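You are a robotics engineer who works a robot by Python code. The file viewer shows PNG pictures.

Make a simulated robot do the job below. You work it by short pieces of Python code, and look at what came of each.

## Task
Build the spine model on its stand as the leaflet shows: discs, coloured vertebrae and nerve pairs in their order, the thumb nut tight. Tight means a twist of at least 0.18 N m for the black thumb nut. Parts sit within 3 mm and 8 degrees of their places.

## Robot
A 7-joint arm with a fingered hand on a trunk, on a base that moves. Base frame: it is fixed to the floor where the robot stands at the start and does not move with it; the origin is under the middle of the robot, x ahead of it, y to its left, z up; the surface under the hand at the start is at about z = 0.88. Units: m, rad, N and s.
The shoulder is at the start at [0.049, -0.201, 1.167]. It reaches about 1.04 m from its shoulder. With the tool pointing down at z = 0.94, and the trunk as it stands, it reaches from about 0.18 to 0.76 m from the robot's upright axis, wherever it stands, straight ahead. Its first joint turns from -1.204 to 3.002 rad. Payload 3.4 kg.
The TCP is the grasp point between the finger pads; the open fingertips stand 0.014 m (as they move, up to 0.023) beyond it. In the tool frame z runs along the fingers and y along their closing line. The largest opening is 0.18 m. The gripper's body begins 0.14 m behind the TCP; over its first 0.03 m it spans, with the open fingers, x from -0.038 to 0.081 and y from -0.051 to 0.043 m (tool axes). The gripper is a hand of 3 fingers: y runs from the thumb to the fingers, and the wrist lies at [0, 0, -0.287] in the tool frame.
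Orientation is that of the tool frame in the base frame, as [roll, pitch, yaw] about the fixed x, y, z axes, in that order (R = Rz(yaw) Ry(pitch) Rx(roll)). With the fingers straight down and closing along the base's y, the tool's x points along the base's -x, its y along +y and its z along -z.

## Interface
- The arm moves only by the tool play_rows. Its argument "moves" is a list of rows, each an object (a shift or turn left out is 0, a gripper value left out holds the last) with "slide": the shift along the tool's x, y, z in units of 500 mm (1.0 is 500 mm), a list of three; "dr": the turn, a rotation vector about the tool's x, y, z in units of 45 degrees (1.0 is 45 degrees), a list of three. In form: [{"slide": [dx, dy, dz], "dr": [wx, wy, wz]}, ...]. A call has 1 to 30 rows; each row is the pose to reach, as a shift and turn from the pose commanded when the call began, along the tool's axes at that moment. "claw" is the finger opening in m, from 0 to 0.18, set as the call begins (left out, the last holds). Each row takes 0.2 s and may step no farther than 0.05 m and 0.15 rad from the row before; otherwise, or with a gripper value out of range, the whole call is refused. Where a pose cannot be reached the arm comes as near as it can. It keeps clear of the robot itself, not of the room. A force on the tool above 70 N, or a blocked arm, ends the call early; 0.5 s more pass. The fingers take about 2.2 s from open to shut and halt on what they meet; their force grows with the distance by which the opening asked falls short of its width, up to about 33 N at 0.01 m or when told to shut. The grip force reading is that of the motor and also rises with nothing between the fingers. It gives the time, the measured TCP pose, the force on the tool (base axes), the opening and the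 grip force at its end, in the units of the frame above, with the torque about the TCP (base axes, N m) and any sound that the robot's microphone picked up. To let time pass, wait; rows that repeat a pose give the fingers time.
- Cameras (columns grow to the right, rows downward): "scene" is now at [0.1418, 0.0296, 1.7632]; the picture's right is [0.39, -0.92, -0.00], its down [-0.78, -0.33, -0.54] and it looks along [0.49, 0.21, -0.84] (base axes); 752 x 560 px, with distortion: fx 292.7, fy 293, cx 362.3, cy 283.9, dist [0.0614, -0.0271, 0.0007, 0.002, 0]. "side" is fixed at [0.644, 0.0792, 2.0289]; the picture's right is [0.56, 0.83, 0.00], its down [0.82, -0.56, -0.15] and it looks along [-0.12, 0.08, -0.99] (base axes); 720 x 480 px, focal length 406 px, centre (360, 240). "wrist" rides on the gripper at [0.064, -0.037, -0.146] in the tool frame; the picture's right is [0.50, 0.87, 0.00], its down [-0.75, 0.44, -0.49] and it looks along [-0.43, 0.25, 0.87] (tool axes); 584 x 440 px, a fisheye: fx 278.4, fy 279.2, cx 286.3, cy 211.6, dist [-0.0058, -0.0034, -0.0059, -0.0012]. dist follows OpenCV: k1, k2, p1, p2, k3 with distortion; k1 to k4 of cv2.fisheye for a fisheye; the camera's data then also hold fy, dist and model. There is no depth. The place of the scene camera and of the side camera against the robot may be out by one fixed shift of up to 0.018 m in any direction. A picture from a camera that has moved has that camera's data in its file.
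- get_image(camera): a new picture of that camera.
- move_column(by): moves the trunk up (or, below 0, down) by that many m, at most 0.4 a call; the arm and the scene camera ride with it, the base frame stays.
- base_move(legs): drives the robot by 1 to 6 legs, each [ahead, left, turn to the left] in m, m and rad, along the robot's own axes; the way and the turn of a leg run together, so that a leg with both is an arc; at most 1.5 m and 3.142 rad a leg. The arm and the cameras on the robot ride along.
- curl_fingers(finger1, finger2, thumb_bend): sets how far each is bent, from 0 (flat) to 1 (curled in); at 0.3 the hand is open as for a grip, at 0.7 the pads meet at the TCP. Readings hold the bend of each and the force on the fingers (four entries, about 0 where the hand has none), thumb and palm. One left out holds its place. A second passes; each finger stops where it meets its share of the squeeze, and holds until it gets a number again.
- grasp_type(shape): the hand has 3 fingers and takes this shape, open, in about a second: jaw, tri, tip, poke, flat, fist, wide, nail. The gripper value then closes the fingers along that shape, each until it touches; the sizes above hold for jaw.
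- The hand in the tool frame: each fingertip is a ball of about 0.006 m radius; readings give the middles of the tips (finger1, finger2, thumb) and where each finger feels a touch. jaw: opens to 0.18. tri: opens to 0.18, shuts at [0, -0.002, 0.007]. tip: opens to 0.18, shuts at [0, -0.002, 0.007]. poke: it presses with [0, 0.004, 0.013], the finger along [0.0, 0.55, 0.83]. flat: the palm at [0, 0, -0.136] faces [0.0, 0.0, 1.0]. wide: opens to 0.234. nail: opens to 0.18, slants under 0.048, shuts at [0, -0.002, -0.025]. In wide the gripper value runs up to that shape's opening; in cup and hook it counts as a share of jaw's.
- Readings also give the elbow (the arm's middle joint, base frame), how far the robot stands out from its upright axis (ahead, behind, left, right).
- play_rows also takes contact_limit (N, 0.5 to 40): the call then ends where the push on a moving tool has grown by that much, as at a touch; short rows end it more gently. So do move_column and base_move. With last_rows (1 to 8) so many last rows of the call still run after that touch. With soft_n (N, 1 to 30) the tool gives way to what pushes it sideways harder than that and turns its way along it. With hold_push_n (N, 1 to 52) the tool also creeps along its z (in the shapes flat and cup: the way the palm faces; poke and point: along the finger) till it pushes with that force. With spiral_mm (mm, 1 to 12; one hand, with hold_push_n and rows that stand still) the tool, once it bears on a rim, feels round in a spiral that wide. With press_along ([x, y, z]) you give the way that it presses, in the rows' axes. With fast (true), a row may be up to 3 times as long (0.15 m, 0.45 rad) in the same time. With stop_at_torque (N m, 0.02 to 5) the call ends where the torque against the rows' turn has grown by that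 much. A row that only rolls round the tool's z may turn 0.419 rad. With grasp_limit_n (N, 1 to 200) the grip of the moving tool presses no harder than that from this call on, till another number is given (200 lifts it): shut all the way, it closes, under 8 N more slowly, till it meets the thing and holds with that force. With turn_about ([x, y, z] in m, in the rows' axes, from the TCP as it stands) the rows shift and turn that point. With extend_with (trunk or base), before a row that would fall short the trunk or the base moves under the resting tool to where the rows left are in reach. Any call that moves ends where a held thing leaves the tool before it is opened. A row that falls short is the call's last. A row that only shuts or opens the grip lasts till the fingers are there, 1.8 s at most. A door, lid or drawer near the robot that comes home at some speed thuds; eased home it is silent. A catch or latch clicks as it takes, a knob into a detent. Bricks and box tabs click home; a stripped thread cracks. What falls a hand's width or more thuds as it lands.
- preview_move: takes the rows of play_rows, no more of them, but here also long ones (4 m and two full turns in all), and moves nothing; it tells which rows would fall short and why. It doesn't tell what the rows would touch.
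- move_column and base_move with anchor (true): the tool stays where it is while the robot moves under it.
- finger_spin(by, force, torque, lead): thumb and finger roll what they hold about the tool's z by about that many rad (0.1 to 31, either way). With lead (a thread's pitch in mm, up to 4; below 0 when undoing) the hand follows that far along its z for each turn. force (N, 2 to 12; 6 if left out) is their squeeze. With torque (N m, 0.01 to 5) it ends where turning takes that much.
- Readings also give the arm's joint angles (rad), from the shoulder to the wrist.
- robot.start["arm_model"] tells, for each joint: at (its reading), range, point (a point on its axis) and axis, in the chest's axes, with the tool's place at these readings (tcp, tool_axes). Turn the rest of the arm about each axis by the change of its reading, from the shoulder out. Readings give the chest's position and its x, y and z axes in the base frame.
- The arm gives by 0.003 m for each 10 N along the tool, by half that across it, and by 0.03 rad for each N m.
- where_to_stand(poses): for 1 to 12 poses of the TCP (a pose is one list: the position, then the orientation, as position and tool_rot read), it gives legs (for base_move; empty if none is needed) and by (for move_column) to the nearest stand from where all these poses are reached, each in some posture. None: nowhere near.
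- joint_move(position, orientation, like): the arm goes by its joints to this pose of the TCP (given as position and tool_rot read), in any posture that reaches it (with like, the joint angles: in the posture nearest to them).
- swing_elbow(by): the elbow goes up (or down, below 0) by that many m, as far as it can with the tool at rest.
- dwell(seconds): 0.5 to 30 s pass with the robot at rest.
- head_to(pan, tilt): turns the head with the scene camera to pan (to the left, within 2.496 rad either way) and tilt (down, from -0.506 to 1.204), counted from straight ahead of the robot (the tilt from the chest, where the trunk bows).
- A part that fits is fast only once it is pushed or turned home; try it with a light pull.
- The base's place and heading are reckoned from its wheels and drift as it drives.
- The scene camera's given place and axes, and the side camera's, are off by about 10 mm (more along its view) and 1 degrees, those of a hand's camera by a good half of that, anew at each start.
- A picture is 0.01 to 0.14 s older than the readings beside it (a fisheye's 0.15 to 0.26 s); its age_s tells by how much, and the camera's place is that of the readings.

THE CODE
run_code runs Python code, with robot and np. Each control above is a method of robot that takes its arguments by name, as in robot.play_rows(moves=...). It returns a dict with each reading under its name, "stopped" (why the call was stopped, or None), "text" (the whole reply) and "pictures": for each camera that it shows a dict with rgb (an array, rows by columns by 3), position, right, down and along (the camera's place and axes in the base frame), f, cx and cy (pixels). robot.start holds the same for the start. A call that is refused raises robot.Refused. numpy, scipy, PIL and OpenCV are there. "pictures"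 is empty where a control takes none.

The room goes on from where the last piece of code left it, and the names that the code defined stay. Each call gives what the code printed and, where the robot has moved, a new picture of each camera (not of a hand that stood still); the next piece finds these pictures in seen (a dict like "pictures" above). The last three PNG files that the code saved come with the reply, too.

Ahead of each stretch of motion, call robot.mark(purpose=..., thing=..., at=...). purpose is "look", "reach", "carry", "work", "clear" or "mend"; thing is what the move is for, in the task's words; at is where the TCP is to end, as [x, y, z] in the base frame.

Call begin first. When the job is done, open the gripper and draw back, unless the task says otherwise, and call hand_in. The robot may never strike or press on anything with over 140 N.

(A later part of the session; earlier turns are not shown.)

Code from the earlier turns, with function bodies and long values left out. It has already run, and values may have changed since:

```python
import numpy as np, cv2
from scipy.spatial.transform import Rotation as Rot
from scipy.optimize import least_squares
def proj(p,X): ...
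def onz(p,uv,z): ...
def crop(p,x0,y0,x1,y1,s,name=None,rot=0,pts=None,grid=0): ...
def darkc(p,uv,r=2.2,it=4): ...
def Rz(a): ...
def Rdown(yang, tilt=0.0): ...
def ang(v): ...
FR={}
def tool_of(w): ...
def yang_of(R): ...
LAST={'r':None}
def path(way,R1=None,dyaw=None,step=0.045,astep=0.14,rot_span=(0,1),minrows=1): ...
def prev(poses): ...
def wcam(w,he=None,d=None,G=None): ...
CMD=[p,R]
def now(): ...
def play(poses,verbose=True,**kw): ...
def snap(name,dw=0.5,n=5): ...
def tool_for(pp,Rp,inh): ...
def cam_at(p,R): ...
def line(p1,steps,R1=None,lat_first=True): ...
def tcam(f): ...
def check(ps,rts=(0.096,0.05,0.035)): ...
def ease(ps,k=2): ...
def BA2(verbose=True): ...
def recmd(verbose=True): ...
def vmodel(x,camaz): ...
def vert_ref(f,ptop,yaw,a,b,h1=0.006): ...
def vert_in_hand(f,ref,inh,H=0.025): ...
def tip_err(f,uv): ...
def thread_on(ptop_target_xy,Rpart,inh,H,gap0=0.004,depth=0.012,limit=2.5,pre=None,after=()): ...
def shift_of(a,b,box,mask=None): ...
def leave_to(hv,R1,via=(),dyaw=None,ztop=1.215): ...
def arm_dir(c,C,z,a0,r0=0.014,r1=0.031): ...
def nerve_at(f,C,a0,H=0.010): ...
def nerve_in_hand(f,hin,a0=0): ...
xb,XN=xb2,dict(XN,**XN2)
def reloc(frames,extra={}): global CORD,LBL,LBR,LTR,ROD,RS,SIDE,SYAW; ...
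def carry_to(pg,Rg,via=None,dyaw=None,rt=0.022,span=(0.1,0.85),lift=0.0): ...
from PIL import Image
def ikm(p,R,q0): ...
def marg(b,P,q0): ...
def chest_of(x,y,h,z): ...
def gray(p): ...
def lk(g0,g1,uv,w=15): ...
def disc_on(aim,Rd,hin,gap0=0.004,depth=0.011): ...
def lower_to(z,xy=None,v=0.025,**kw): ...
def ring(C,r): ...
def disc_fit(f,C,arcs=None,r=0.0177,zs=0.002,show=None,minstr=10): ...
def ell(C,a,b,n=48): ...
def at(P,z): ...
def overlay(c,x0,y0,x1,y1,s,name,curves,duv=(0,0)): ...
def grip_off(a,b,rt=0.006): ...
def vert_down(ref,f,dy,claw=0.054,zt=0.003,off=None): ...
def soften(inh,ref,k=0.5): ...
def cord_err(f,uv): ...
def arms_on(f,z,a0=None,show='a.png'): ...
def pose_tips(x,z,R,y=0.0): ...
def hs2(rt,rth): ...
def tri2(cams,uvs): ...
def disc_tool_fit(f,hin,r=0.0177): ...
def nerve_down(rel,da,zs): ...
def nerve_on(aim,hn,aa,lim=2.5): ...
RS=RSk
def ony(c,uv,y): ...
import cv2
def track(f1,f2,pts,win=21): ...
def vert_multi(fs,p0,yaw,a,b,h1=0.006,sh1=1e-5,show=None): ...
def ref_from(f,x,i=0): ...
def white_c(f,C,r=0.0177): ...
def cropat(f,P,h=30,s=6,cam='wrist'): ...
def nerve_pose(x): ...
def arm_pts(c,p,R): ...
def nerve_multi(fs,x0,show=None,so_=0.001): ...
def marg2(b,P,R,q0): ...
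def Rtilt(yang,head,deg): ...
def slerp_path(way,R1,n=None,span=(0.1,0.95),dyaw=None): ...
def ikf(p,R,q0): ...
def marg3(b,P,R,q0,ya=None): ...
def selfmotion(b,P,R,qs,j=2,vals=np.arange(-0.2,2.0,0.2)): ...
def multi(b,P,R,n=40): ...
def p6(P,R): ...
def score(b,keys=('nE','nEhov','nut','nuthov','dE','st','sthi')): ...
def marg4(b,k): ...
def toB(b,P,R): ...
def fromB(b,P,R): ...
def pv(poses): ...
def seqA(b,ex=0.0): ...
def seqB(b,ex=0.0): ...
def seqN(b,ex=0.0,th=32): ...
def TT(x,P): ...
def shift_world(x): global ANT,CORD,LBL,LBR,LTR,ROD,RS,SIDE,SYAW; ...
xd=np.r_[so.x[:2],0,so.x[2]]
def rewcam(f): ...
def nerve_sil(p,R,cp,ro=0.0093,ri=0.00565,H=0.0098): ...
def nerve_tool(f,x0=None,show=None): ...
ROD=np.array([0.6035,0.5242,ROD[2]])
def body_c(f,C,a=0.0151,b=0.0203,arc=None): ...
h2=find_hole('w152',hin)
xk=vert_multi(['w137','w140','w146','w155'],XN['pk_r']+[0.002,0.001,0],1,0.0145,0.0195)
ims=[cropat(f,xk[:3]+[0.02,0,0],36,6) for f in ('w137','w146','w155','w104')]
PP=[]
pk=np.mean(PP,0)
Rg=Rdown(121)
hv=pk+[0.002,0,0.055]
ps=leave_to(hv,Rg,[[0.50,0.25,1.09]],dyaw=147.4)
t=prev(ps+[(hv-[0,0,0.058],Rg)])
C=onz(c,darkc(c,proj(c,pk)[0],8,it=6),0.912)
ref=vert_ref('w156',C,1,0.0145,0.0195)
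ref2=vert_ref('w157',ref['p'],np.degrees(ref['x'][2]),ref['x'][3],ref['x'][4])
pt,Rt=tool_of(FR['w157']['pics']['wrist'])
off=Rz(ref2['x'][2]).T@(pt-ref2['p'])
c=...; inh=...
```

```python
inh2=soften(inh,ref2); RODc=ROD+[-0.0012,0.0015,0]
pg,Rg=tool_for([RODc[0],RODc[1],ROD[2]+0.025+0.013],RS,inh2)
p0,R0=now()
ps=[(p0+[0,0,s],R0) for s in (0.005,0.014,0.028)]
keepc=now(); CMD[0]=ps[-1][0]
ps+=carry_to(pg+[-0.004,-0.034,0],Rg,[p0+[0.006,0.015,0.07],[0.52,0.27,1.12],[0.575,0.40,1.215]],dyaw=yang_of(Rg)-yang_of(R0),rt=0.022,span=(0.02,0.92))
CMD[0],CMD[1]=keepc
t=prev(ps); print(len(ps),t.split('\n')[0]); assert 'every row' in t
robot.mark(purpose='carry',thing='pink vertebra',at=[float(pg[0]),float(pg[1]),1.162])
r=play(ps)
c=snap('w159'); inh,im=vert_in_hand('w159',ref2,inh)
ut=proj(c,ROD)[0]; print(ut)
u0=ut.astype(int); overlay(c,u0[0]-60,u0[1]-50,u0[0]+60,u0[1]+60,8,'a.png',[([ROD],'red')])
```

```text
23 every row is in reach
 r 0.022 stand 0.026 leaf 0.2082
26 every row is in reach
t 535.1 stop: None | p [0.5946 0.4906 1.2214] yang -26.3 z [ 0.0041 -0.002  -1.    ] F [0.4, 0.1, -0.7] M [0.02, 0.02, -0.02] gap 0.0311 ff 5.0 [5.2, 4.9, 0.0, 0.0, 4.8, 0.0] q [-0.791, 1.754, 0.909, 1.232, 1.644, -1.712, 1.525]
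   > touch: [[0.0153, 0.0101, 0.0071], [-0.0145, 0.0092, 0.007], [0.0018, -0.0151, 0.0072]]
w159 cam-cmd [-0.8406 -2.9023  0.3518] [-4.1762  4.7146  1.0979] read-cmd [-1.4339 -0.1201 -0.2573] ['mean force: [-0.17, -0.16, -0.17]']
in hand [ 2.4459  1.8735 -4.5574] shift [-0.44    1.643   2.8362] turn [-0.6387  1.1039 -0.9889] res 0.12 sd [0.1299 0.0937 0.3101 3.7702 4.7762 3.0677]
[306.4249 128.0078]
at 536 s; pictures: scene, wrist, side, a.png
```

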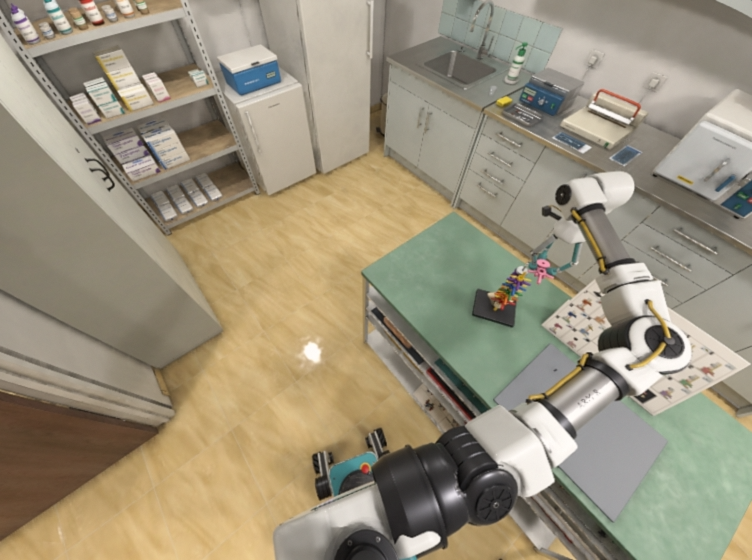

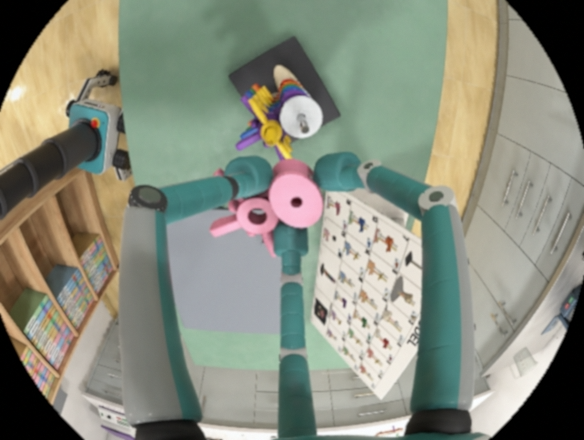

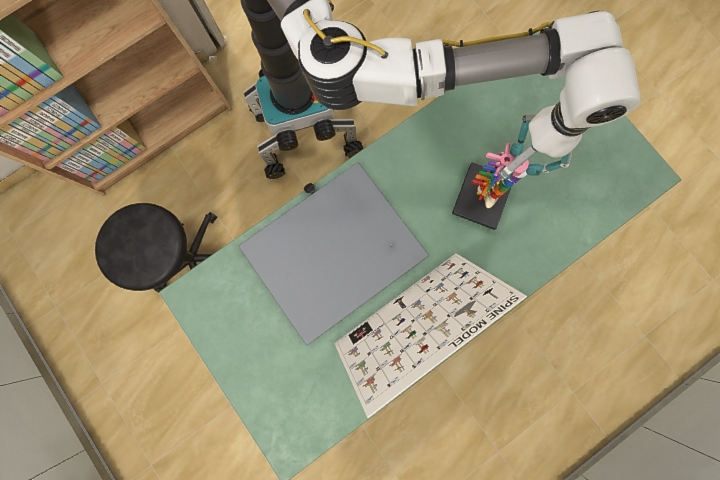

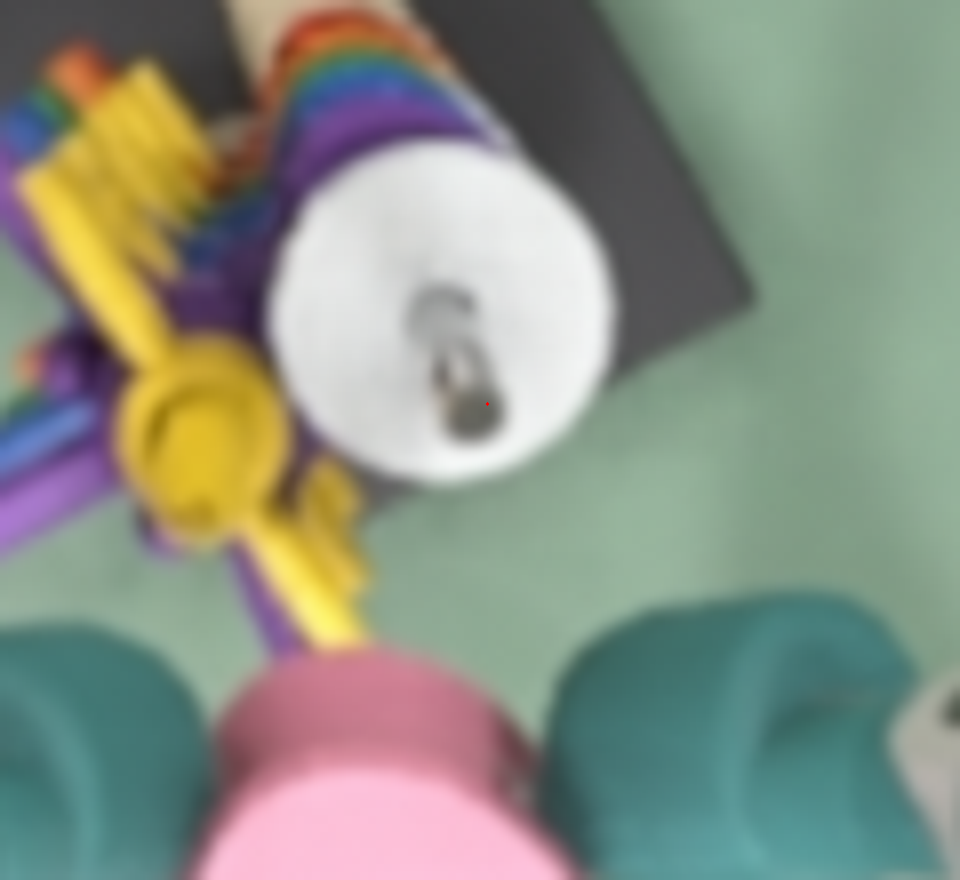

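```python
uvt=(u0[0]-60+472/8-0.5,u0[1]-50+412/8-0.5); e=tip_err('w159',uvt)
Cw,relw,_=white_c('w159',onz(c,(u0[0]-60+441/8-0.5,u0[1]-50+313/8-0.5),1.141))
tipoff=(onz(c,uvt,ROD[2])-Cw)[:2]; print('tip - disc centre',tipoff*1e3)
inh2=soften(inh,ref2); aim=0.5*(ROD+e)+0.5*np.array([0.6020,0.5258,ROD[2]]); print(aim)
pg,Rg=tool_for([aim[0],aim[1],ROD[2]+0.025+0.005],RS,inh2)
p0,R0=now(); r=play(ease(path([[pg[0]+0.1*(p0[0]-pg[0]),pg[1]+0.1*(p0[1]-pg[1]),p0[2]-0.002],pg],Rg,step=0.016,rot_span=(0,0.6)),1))
c=snap('w160',0); inh,im=vert_in_hand('w160',ref2,inh); inh2=soften(inh,ref2)
Cw2,relw2,pts=white_c('w160',Cw); pt,Rt=tool_of(FR['w160']['pics']['wrist'])
hb=Rt@(inh2[0]+inh2[1]@[0,0,-0.025]); print('tip - hole bottom',(relw2[:2]+tipoff-hb[:2])*1e3)
im=crop(c,235,110,350,240,8,'a.png',pts=pts)
```

```text
tip seen, in commanded coordinates, minus ROD [-0.3066  2.2458  0.    ]
w159 white [0.6027 0.5227 1.141 ] n 72.0 res 0.09
tip - disc centre [-0.4671  0.7537]
[0.6026 0.5261 1.1879]
t 537.1 stop: None | p [0.6005 0.5248 1.2135] yang -26.4 z [ 0.0001 -0.0101 -0.9999] F [-0.7, -0.1, -0.4] M [-0.02, 0.03, -0.02] gap 0.0303 ff 5.9 [5.2, 5.2, 0.1, 0.0, 4.4, 0.0] q [-0.834, 1.883, 0.806, 1.114, 1.768, -1.621, 1.499]
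   > touch: [[0.0148, 0.0095, 0.0067], [-0.0154, 0.01, 0.0067], [0.0011, -0.0151, 0.007]]
w160 cam-cmd [-0.1007 -2.2938 -0.9508] [-1.355  -0.1328  3.9656] read-cmd [0.6747 0.0857 0.1456] []
in hand [ 2.986   1.8022 -3.9751] shift [-0.8796  1.3218  2.2537] turn [0.1687 0.1897 0.2251] res 0.17 sd [0.1501 0.0966 0.353  4.7483 5.1435 2.9063]
w160 white [0.6032 0.5257 1.141 ] n 48.0 res 0.35
tip - hole bottom [0.1223 2.369 ]
at 537 s; pictures: scene, wrist, side, a.png
```

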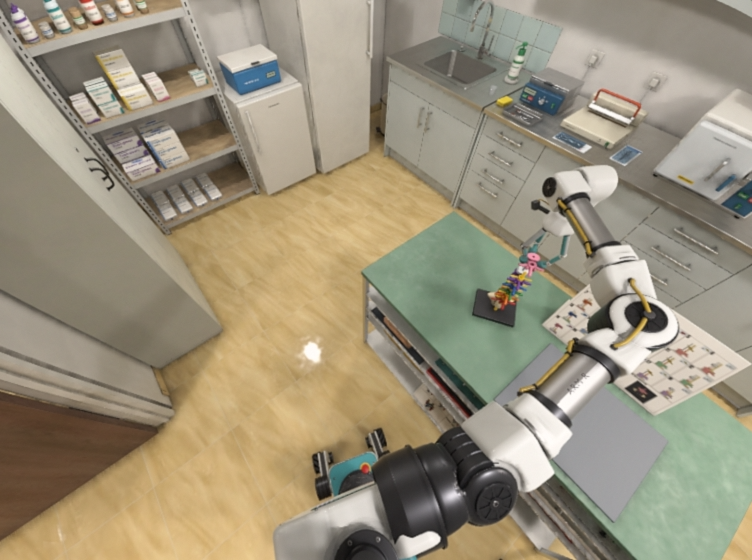

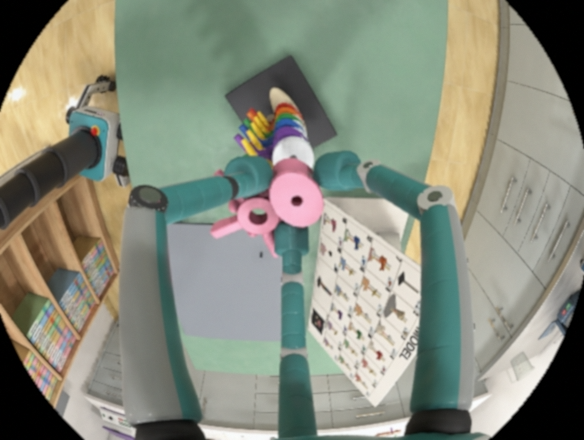

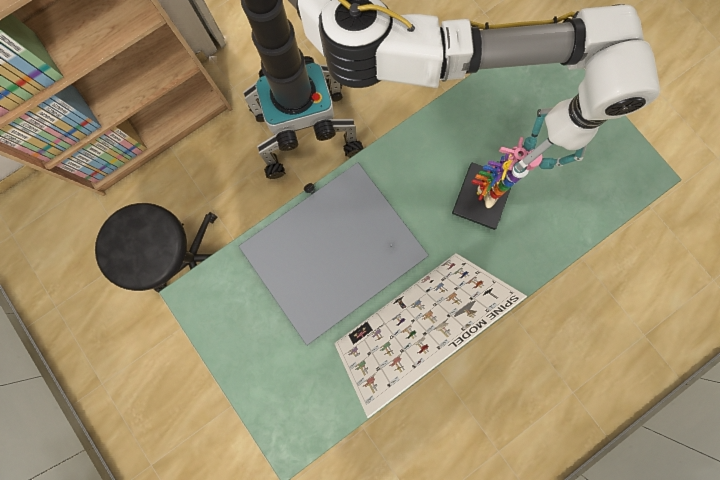

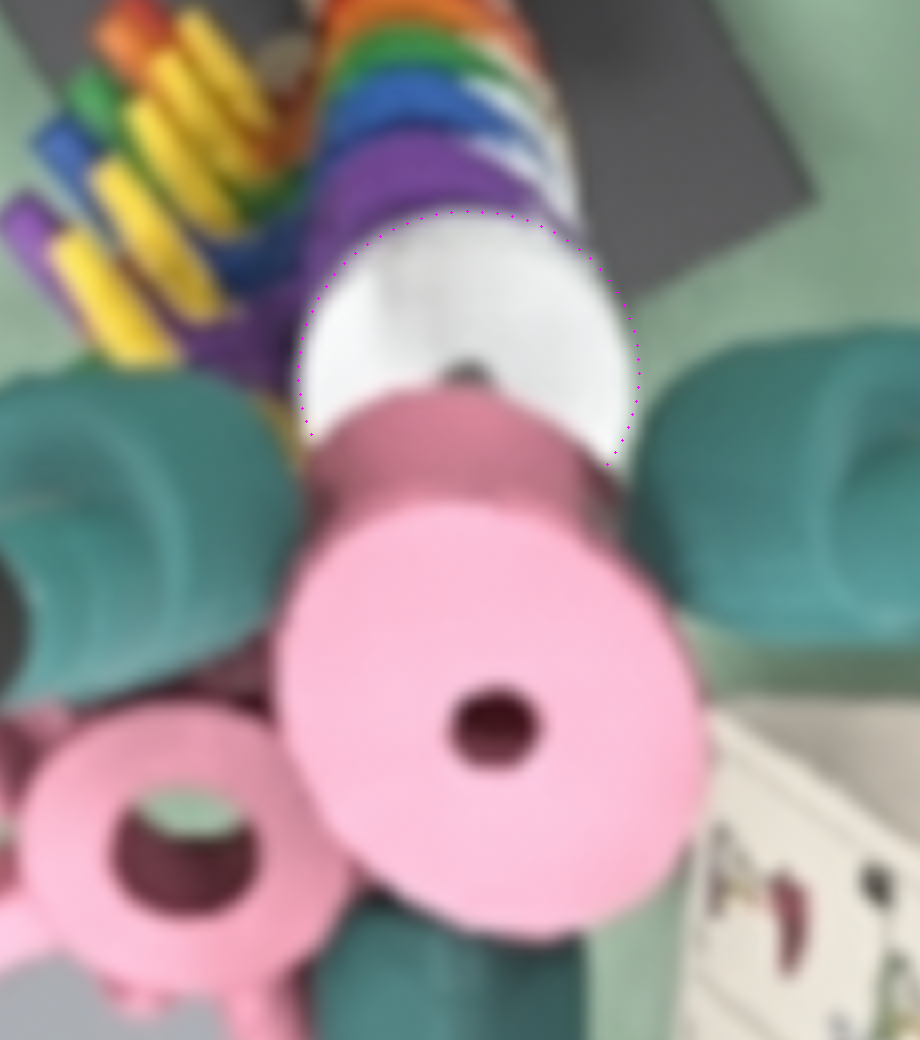

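```python
def relpose(fa,fb,feat,win=11):
    """true tool pose of frame fb, in the world as frame fa sees it"""
    ca=wcam(FR[fa]['pics']['wrist']); cb=wcam(FR[fb]['pics']['wrist']); pb,Rb=tool_of(FR[fb]['pics']['wrist'])
    def G(c):
        g=c['rgb'].astype(np.float32).mean(2); g=g/ (cv2.GaussianBlur(g,(0,0),12)+10); return np.clip(g*120,0,255).astype('uint8')
    P=np.array([onz(ca,uv,z) for uv,z in feat]); Ua=np.array([uv for uv,z in feat],np.float32); Ub=proj(cb,P).astype(np.float32)
    Ub,st,er=cv2.calcOpticalFlowPyrLK(G(ca),G(cb),Ua,Ub.copy(),winSize=(win,win),maxLevel=0,flags=cv2.OPTFLOW_USE_INITIAL_FLOW,criteria=(3,50,0.005))
    def f(x):
        c=cam_at(pb+x[:3],Rot.from_rotvec(x[3:]).as_matrix()@Rb); return np.r_[((proj(c,P)-Ub)/0.15).ravel(),x[:3]/0.002,x[3:]/0.005]
    so=least_squares(f,np.zeros(6),loss='soft_l1',x_scale=1e-3); x=so.x
    print(fb,'corr',x*1e3,'res',np.round(np.linalg.norm(so.fun[:-6].reshape(-1,2),axis=1)*0.15,1))
    return pb+x[:3],Rot.from_rotvec(x[3:]).as_matrix()@Rb
im=crop(wcam(FR['w151']['pics']['wrist']),200,40,380,180,6,'a.png',grid=10)
im=crop(wcam(FR['w159']['pics']['wrist']),200,25,380,165,6,'b.png',grid=10)
```

```text
at 537 s; pictures: a.png, b.png
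```

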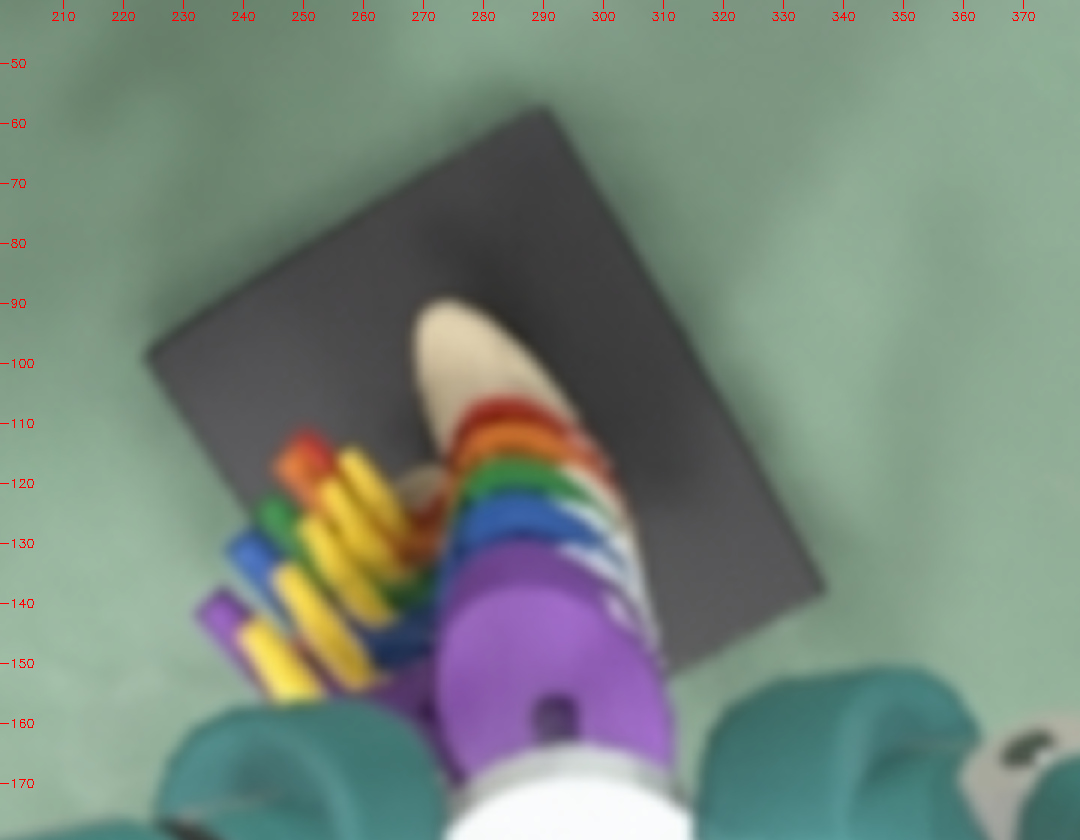

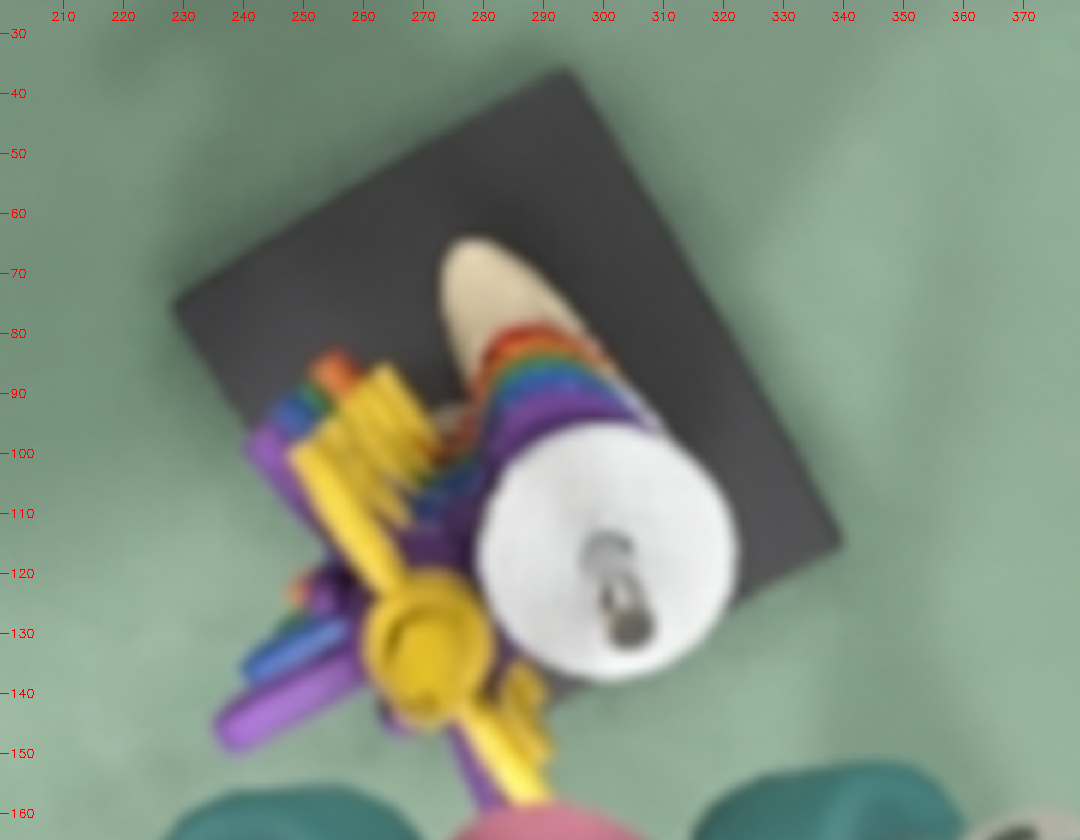

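```python
feat=[((290,59),0.895),((225,99),0.895),((335,138),0.895),((273,92),0.93),((241,145),1.1316),((235,141),1.12),((247,136),1.098),((240,131),1.086),((258,116),0.995),((260,259),0.89),((93,135),0.22),((384,330),0.96),((318,325),0.91),((284,131),1.112)]
res={}
for f in ('w152','w153','w160'):
    res[f]=relpose('w151',f,feat)
p3,R3=res['w153']; q=tcam('w153')
tip_t=onz(q,(235+506/8-0.5,125+584/8-0.5),(p3[2]-ROD[2])); print('tip in tool at w153',tip_t*1e3)
tipw=p3+R3@tip_t; hole3=p3+R3@h2; p2,R2=res['w152']; print('tip',tipw,'hole153',hole3,'hole152',p2+R2@h2)
p6_,R6=res['w160']; hb=p6_+R6@(inh2[0]+inh2[1]@[0,0,-0.025]); print('pink hole bottom',hb,'tip-hole',(tipw-hb)[:2]*1e3,'hole153-hole',(hole3-hb)[:2]*1e3)
```

```text
w152 corr [-0.1934 -0.3674  0.0075 -0.039  -0.5858  1.1718] res [0.1 0.1 0.2 0.3 0.1 0.2 0.2 0.3 0.2 0.  0.  0.4 0.2 0.2]
w153 corr [-1.5794  0.3293  0.123   0.0676 -0.3332  1.068 ] res [0.1 0.2 0.4 0.1 0.3 0.6 0.1 0.7 0.1 0.1 0.1 2.  0.2 1.4]
w160 corr [-0.0361  1.4626  2.0935  0.7555  1.1036  0.3413] res [0.3 0.1 0.1 0.1 0.1 0.1 0.3 0.3 0.1 0.3 0.2 0.5 0.1 0.2]
tip in tool at w153 [2.0562 3.8511 3.7846]
tip [0.6025 0.5248 1.1879] hole153 [0.6014 0.5247 1.1848] hole152 [0.6024 0.5257 1.1958]
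pink hole bottom [0.6025 0.5255 1.1934] tip-hole [-0.0287 -0.7269] hole153-hole [-1.1241 -0.8397]
at 537 s; pictures: none, as the robot has not moved
```

```python
xy=now()[0][:2]+[-0.0002,-0.0002]
r=play(line(xy,[0.0014]+[0.0016]*9),contact_limit=2.5)
if not r['stopped']:
    r=play(line(xy,[0.003]+[0.004]*6),contact_limit=3)
c=snap('w161',0); inh,im=vert_in_hand('w161',ref2,inh); Image.fromarray(np.array(im)).save('a.png')
```

```text
t 539.5 stop: None | p [0.5993 0.5239 1.1983] yang -26.4 z [ 0.0001 -0.0101 -0.9999] F [0.4, 0.6, -0.3] M [0.02, -0.02, -0.02] gap 0.0312 ff 4.6 [4.0, 4.0, 0.0, 0.0, 3.4, 0.0] q [-0.852, 1.871, 0.798, 1.131, 1.77, -1.59, 1.506]
   > touch: [[0.0146, 0.0105, 0.0065], [-0.0151, 0.0109, 0.0074], [0.0009, -0.0145, 0.0076]]
t 541.5 stop: None | p [0.5992 0.5247 1.1704] yang -26.4 z [-0.0017 -0.0092 -1.    ] F [0.9, -1.0, -0.1] M [-0.03, -0.01, 0.01] gap 0.0307 ff 4.2 [3.9, 4.1, 0.0, 0.0, 3.2, 0.0] q [-0.846, 1.873, 0.71, 1.148, 1.806, -1.515, 1.508]
   > touch: [[0.0158, 0.0099, 0.0067], [-0.0141, 0.0104, 0.006], [0.001, -0.0149, 0.0077]]
w161 cam-cmd [ 0.056 -1.758 -0.424] [ 0.9796 -0.9929  3.0706] read-cmd [-0.4253  0.1857 -0.1544] []
in hand [ 3.3484  1.9672 -4.036 ] shift [-1.2765  1.2909  2.3152] turn [0.6214 0.2927 1.5232] res 0.25 sd [0.1395 0.1067 0.3304 5.0099 5.2407 3.2906]
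at 541 s; pictures: scene, wrist, side, a.png
```

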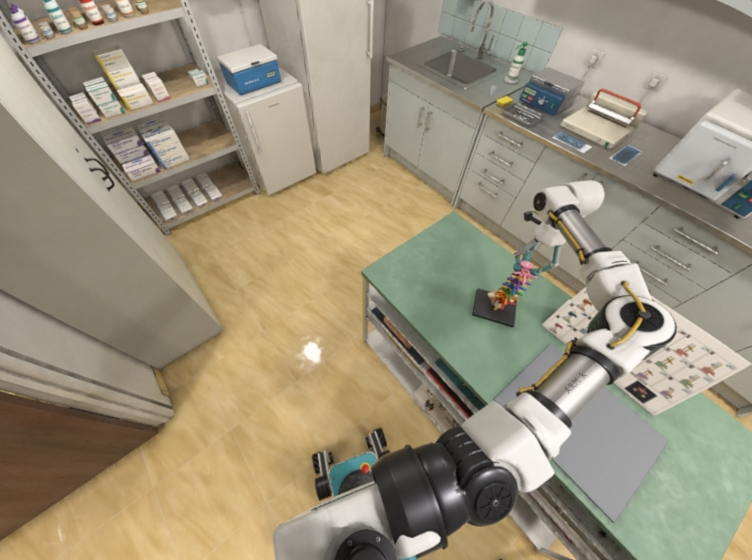

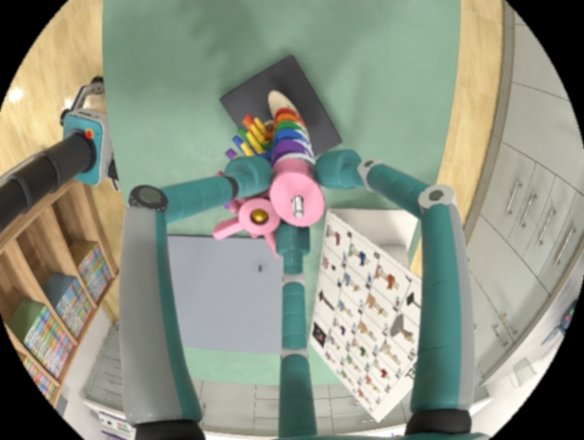

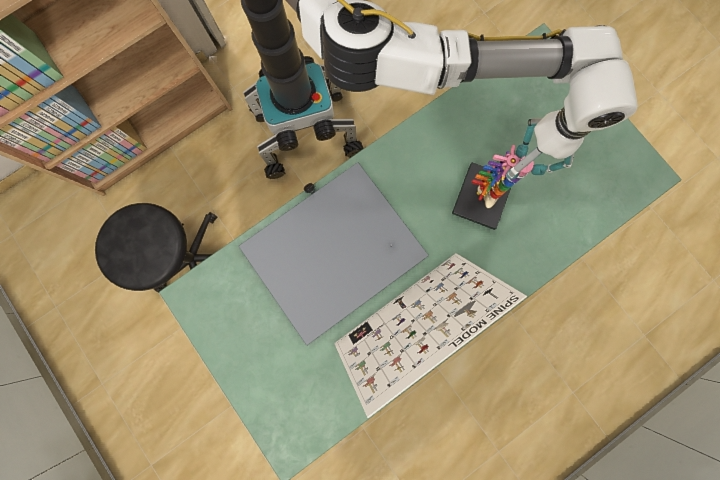

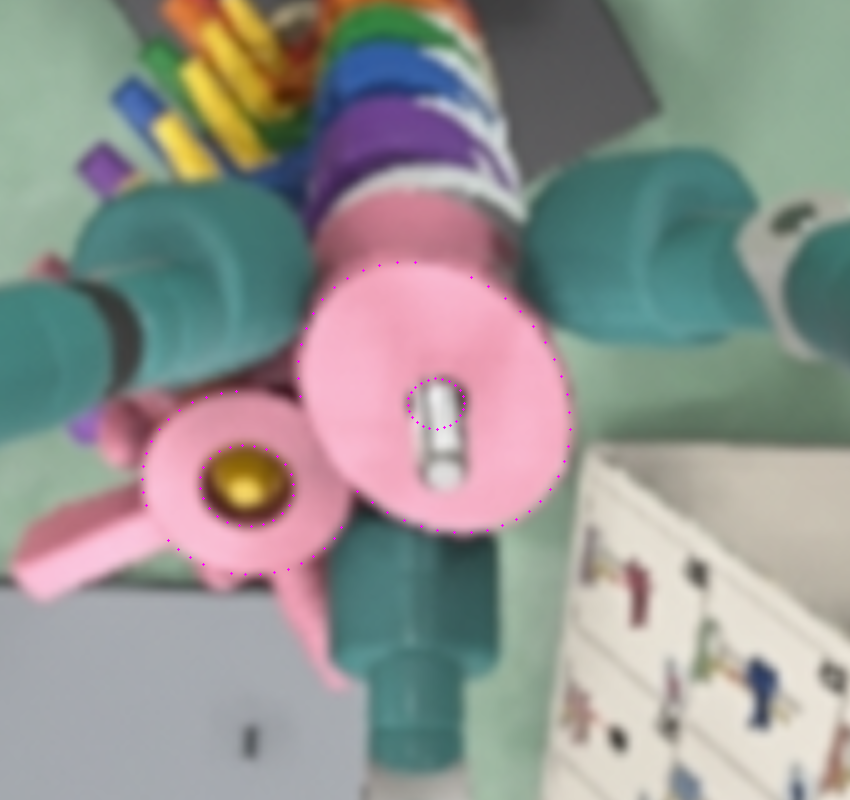

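```python
r=play(line(now()[0]+[0.0006,0,0],[0.002]+[0.0014]*8),contact_limit=3)
c=snap('w162',0); inh,im=vert_in_hand('w162',ref2,inh)
print('top z',LAST['r']['position'][2]-inh[0][2])
```

```text
t 543.4 stop: stopped in row 7: the force on the tool changed by as much as was asked; the commanded pose now lies on the row's line, as far along as the tool got | p [0.6004 0.5256 1.1636] yang -26.4 z [-0.0017 -0.0092 -1.    ] F [-0.6, 0.4, 0.3] M [-0.02, 0.03, 0.01] gap 0.0306 ff 5.7 [4.9, 4.6, 0.1, 0.1, 3.7, 0.0] q [-0.86, 1.876, 0.707, 1.14, 1.813, -1.501, 1.501]
   > touch: [[0.0155, 0.0094, 0.0076], [-0.0145, 0.0091, 0.0067], [0.0006, -0.0147, 0.0071]]
   > stopped in row 7: the force on the tool changed by as much as was asked; the commanded pose now lies on the row's line, as far along as the tool got
   cmd now [0.5997 0.5247 1.164 ] moved by [-0.5348  0.1636  6.6591] [-0.1475  0.1811 -0.2107] fit 1.01
w162 cam-cmd [ 1.1682 -1.4406  0.074 ] [ 1.6788 -0.938   3.4377] read-cmd [ 0.7095  0.9221 -0.4135] []
in hand [ 2.4112  1.7951 -3.7762] shift [-0.3734  1.5942  2.0547] turn [ 0.189   0.6111 -0.7471] res 0.26 sd [0.1572 0.1096 0.3697 4.7109 6.2428 3.7828]
top z 1.1673761861179095
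at 543 s; pictures: scene, wrist, side
```

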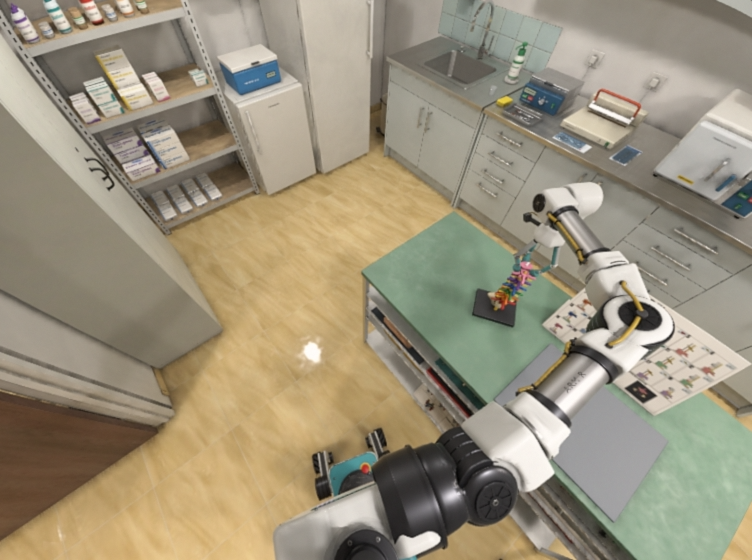

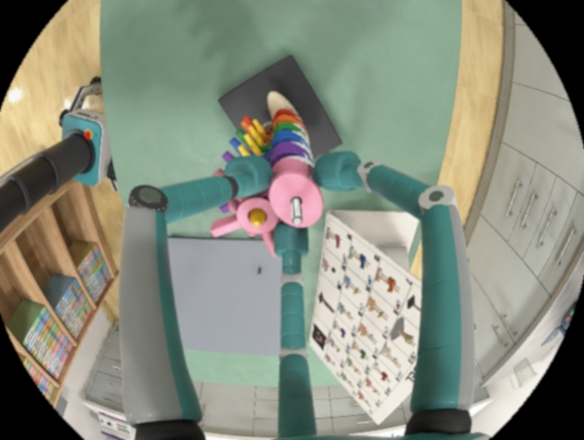

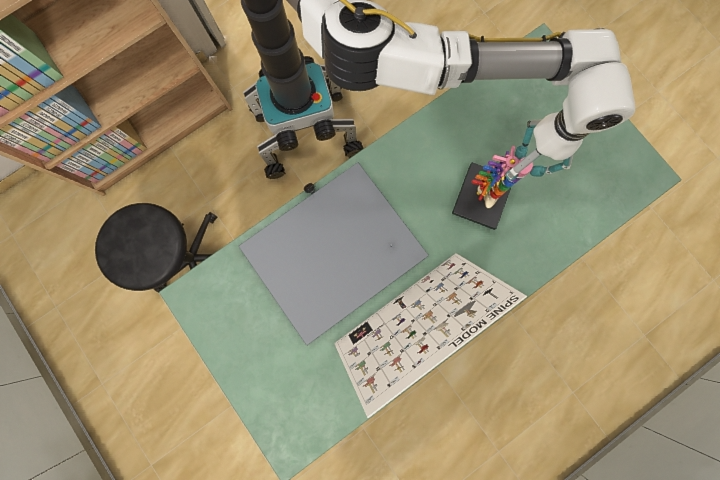

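```python
robot.mark(purpose='clear',thing='pink vertebra',at=[float(v) for v in now()[0]+[0,0,0.001]])
r=play([(now()[0]+[0,0,0.0003],now()[1]),(now()[0]+[0,0,0.001],now()[1])],claw=0.047)
c=snap('w163',0); inh,im=vert_in_hand('w163',ref2,inh)
pt,Rt=tool_of(FR['w163']['pics']['wrist']); Rpp=Rt@inh[1]; print('pink',pt+Rt@inh[0],'yaw',ang(Rpp[:,0]),'z',Rpp[:,2])
N0=np.array([0.296,0.118,0.892])
fs2=['w156','w157','w135','w141','w137','w46','w77','w104']
for f in fs2: c=wcam(FR[f]['pics']['wrist']); print(f,proj(c,N0)[0],np.linalg.norm(c['position']-N0))
ims=[cropat(f,N0,27,8) for f in fs2]
A=np.vstack([np.hstack(ims[:4]),np.hstack(ims[4:])]).astype(float); Image.fromarray((255*(A/255)**0.6).astype('uint8')).save('b.png')
c=wcam(FR['w157']['pics']['wrist']); im=crop(c,0,190,130,400,6,'a.png')
```

```text
t 544.9 stop: None | p [0.5999 0.5259 1.1633] yang -26.4 z [-0.0017 -0.0092 -1.    ] F [0.3, -0.5, -0.5] M [0.02, -0.01, -0.01] gap 0.047 ff 0.1 [0.1, 0.0, 0.1, 0.0, 0.0, 0.0] q [-0.859, 1.874, 0.707, 1.145, 1.812, -1.501, 1.504]
w163 cam-cmd [ 0.6498 -1.18   -1.2062] [ 1.4065 -0.7765  3.5039] read-cmd [ 0.2095  1.2221 -1.7135] []
in hand [ 2.5524  1.8091 -4.2928] shift [-0.5027  1.5361  2.5714] turn [ 0.1557  1.0076 -0.5159] res 0.27 sd [0.1295 0.0871 0.2997 4.8237 4.5229 3.0274]
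pink [0.6031 0.525  1.1681] yaw -145.70860794763234 z [-0.0118  0.001   0.9999]
w156 [458.8261  79.2796] 0.2722355909817133
w157 [496.8466  92.3118] 0.22842508618530655
w135 [83.284  97.4488] 0.514138987301798
w141 [25.4186 92.2582] 0.6576651349900303
w137 [303.9917 -24.4156] 0.23153079898006845
w46 [35.4972 69.588 ] 0.2691295707812106
w77 [ 12.2299 131.7434] 0.311334209733154
w104 [514.0531  52.4538] 0.3363770153623649
at 545 s; pictures: scene, wrist, side, b.png, a.png
```

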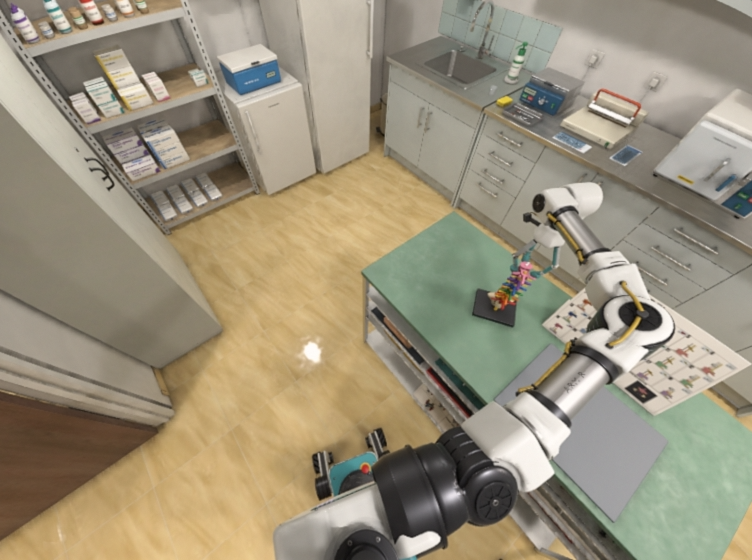

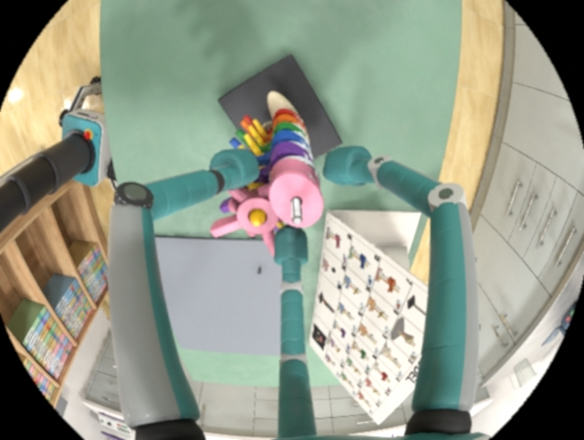

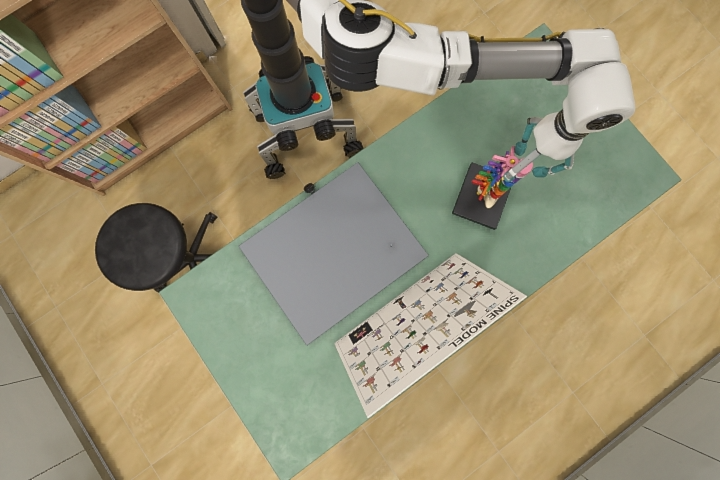

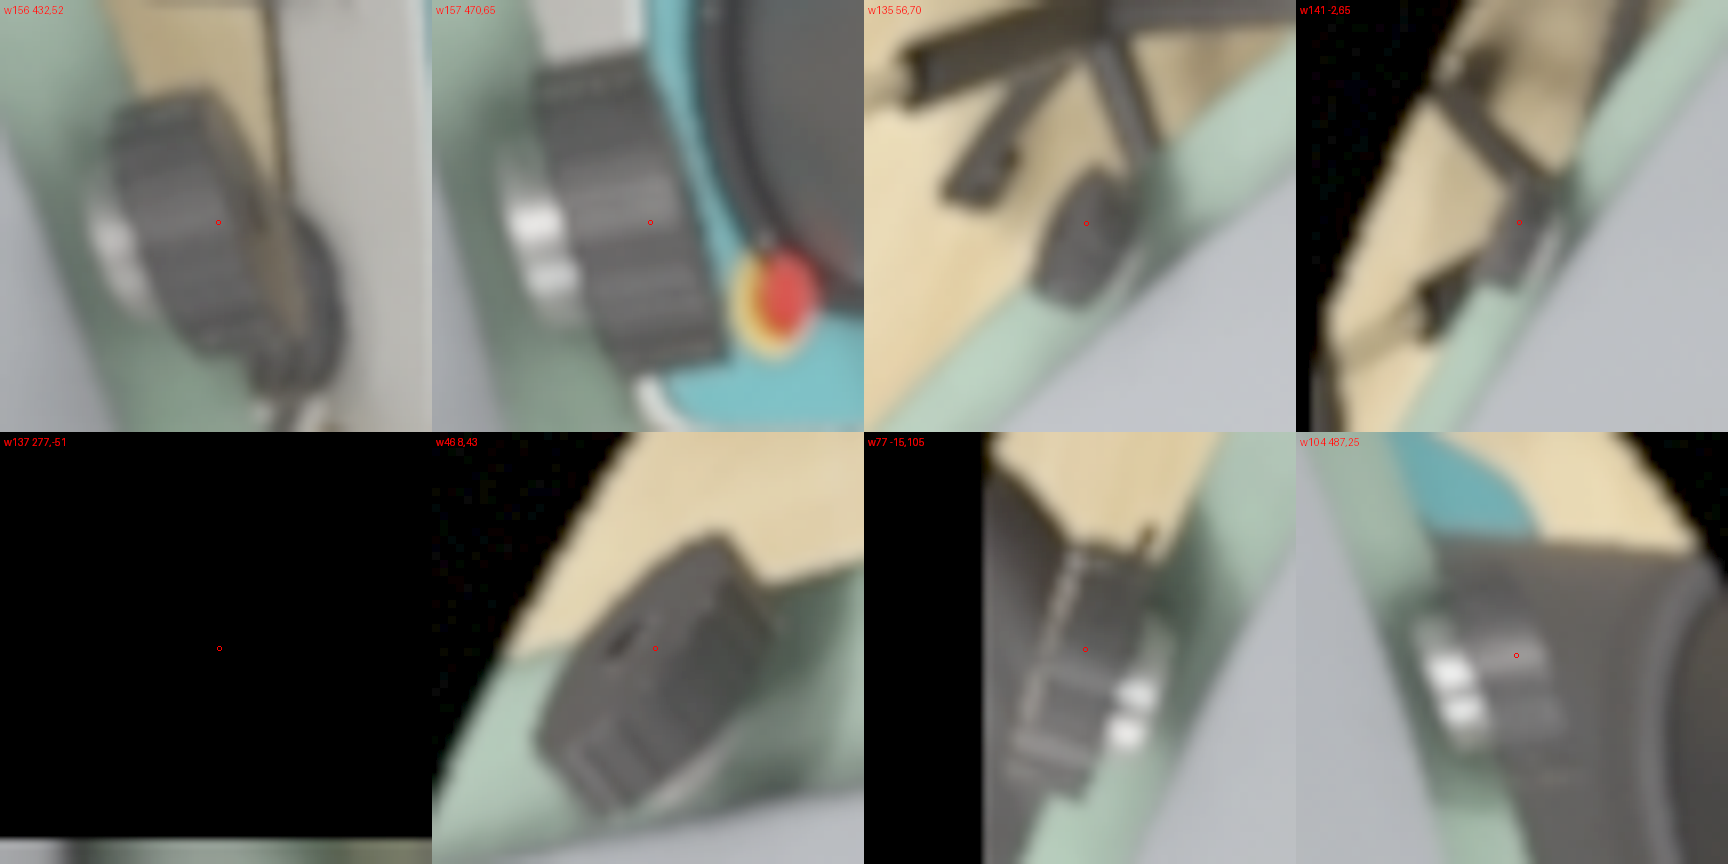

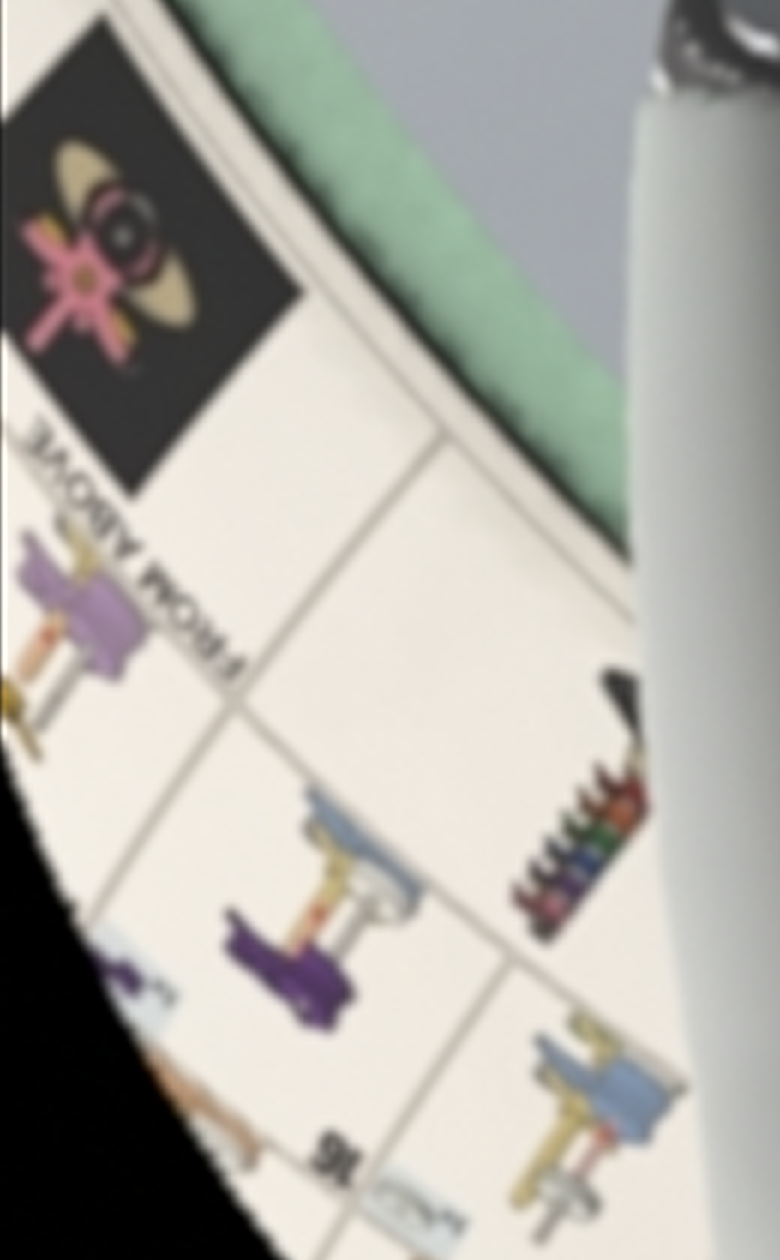

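```python
OLD=set(['w44','w46','w47','w77','w104','w105','w117','w95'])
def camN(f):
    c=dict(wcam(FR[f]['pics']['wrist']))
    if f in OLD:
        xx=xd*[1,1,1,0.75]+[-0.001,0,0,0]; c['position']=TT(xx,c['position'])
        for k in ('right','down','along'): c[k]=Rz(xx[3])@np.array(c[k])
    return c
def axis_of(x): return np.array([np.sin(x[3])*np.cos(x[4]),np.sin(x[3])*np.sin(x[4]),np.cos(x[3])])
def cyl_pts(ctop,a,R,H,n=36):
    e1=np.cross(a,[0,0.3,1.]); e1/=np.linalg.norm(e1); e2=np.cross(a,e1); t=np.linspace(0,2*np.pi,n,endpoint=False); d=np.cos(t)[:,None]*e1+np.sin(t)[:,None]*e2
    return ctop+R*d,ctop-a*H+R*d,d
def nut_show(x,fs,name,h=27,s=8):
    ims=[]
    for f in fs:
        c=camN(f); a=axis_of(x); T1,B1,d=cyl_pts(x[:3],a,x[5],x[6]); T2,B2,_=cyl_pts(x[:3]-a*x[6],a,x[7],x[8])
        u0=np.round(proj(c,x[:3]-a*0.007)[0]).astype(int); A=np.pad(c['rgb'].astype('uint8'),((100,100),(100,100),(0,0)))
        im=np.array(Image.fromarray(A[100+u0[1]-h:100+u0[1]+h,100+u0[0]-h:100+u0[0]+h]).resize((2*h*s,2*h*s),Image.BICUBIC)).astype(float); im=(255*(im/255)**0.6).astype('uint8')
        for P,col in ((T1,(255,0,0)),(B1,(0,0,255)),(B2,(0,160,0)),([x[:3]],(255,255,0))):
            for q in ((proj(c,P)-u0+h+0.5)*s).astype(int):
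                if 0<q[0]<2*h*s-1 and 0<q[1]<2*h*s-1: im[q[1]-1:q[1]+2,q[0]-1:q[0]+2]=col
        im=Image.fromarray(im); from PIL import ImageDraw; ImageDraw.Draw(im).text((4,4),'%s %d,%d'%(f,u0[0]-h,u0[1]-h),fill=(255,0,0)); ims.append(np.array(im))
    while len(ims)%4: ims.append(ims[0]*0)
    Image.fromarray(np.vstack([np.hstack(ims[k:k+4]) for k in range(0,len(ims),4)])).save(name)
xu=np.r_[0.293,0.118,0.897,np.radians(45),np.radians(175),0.014,0.011,0.008,0.006]
nut_show(xu,['w156','w157','w135','w141','w46','w77','w104','w117'],'a.png')
sc=seen['scene']; u=proj(sc,xu[:3])[0].astype(int); im=crop(sc,u[0]-25,u[1]-25,u[0]+25,u[1]+25,12,'b.png')
sd=seen['side']; im=crop(sd,290,168,330,208,15,'c.png')
```

```text
at 545 s; pictures: a.png, b.png, c.png
```

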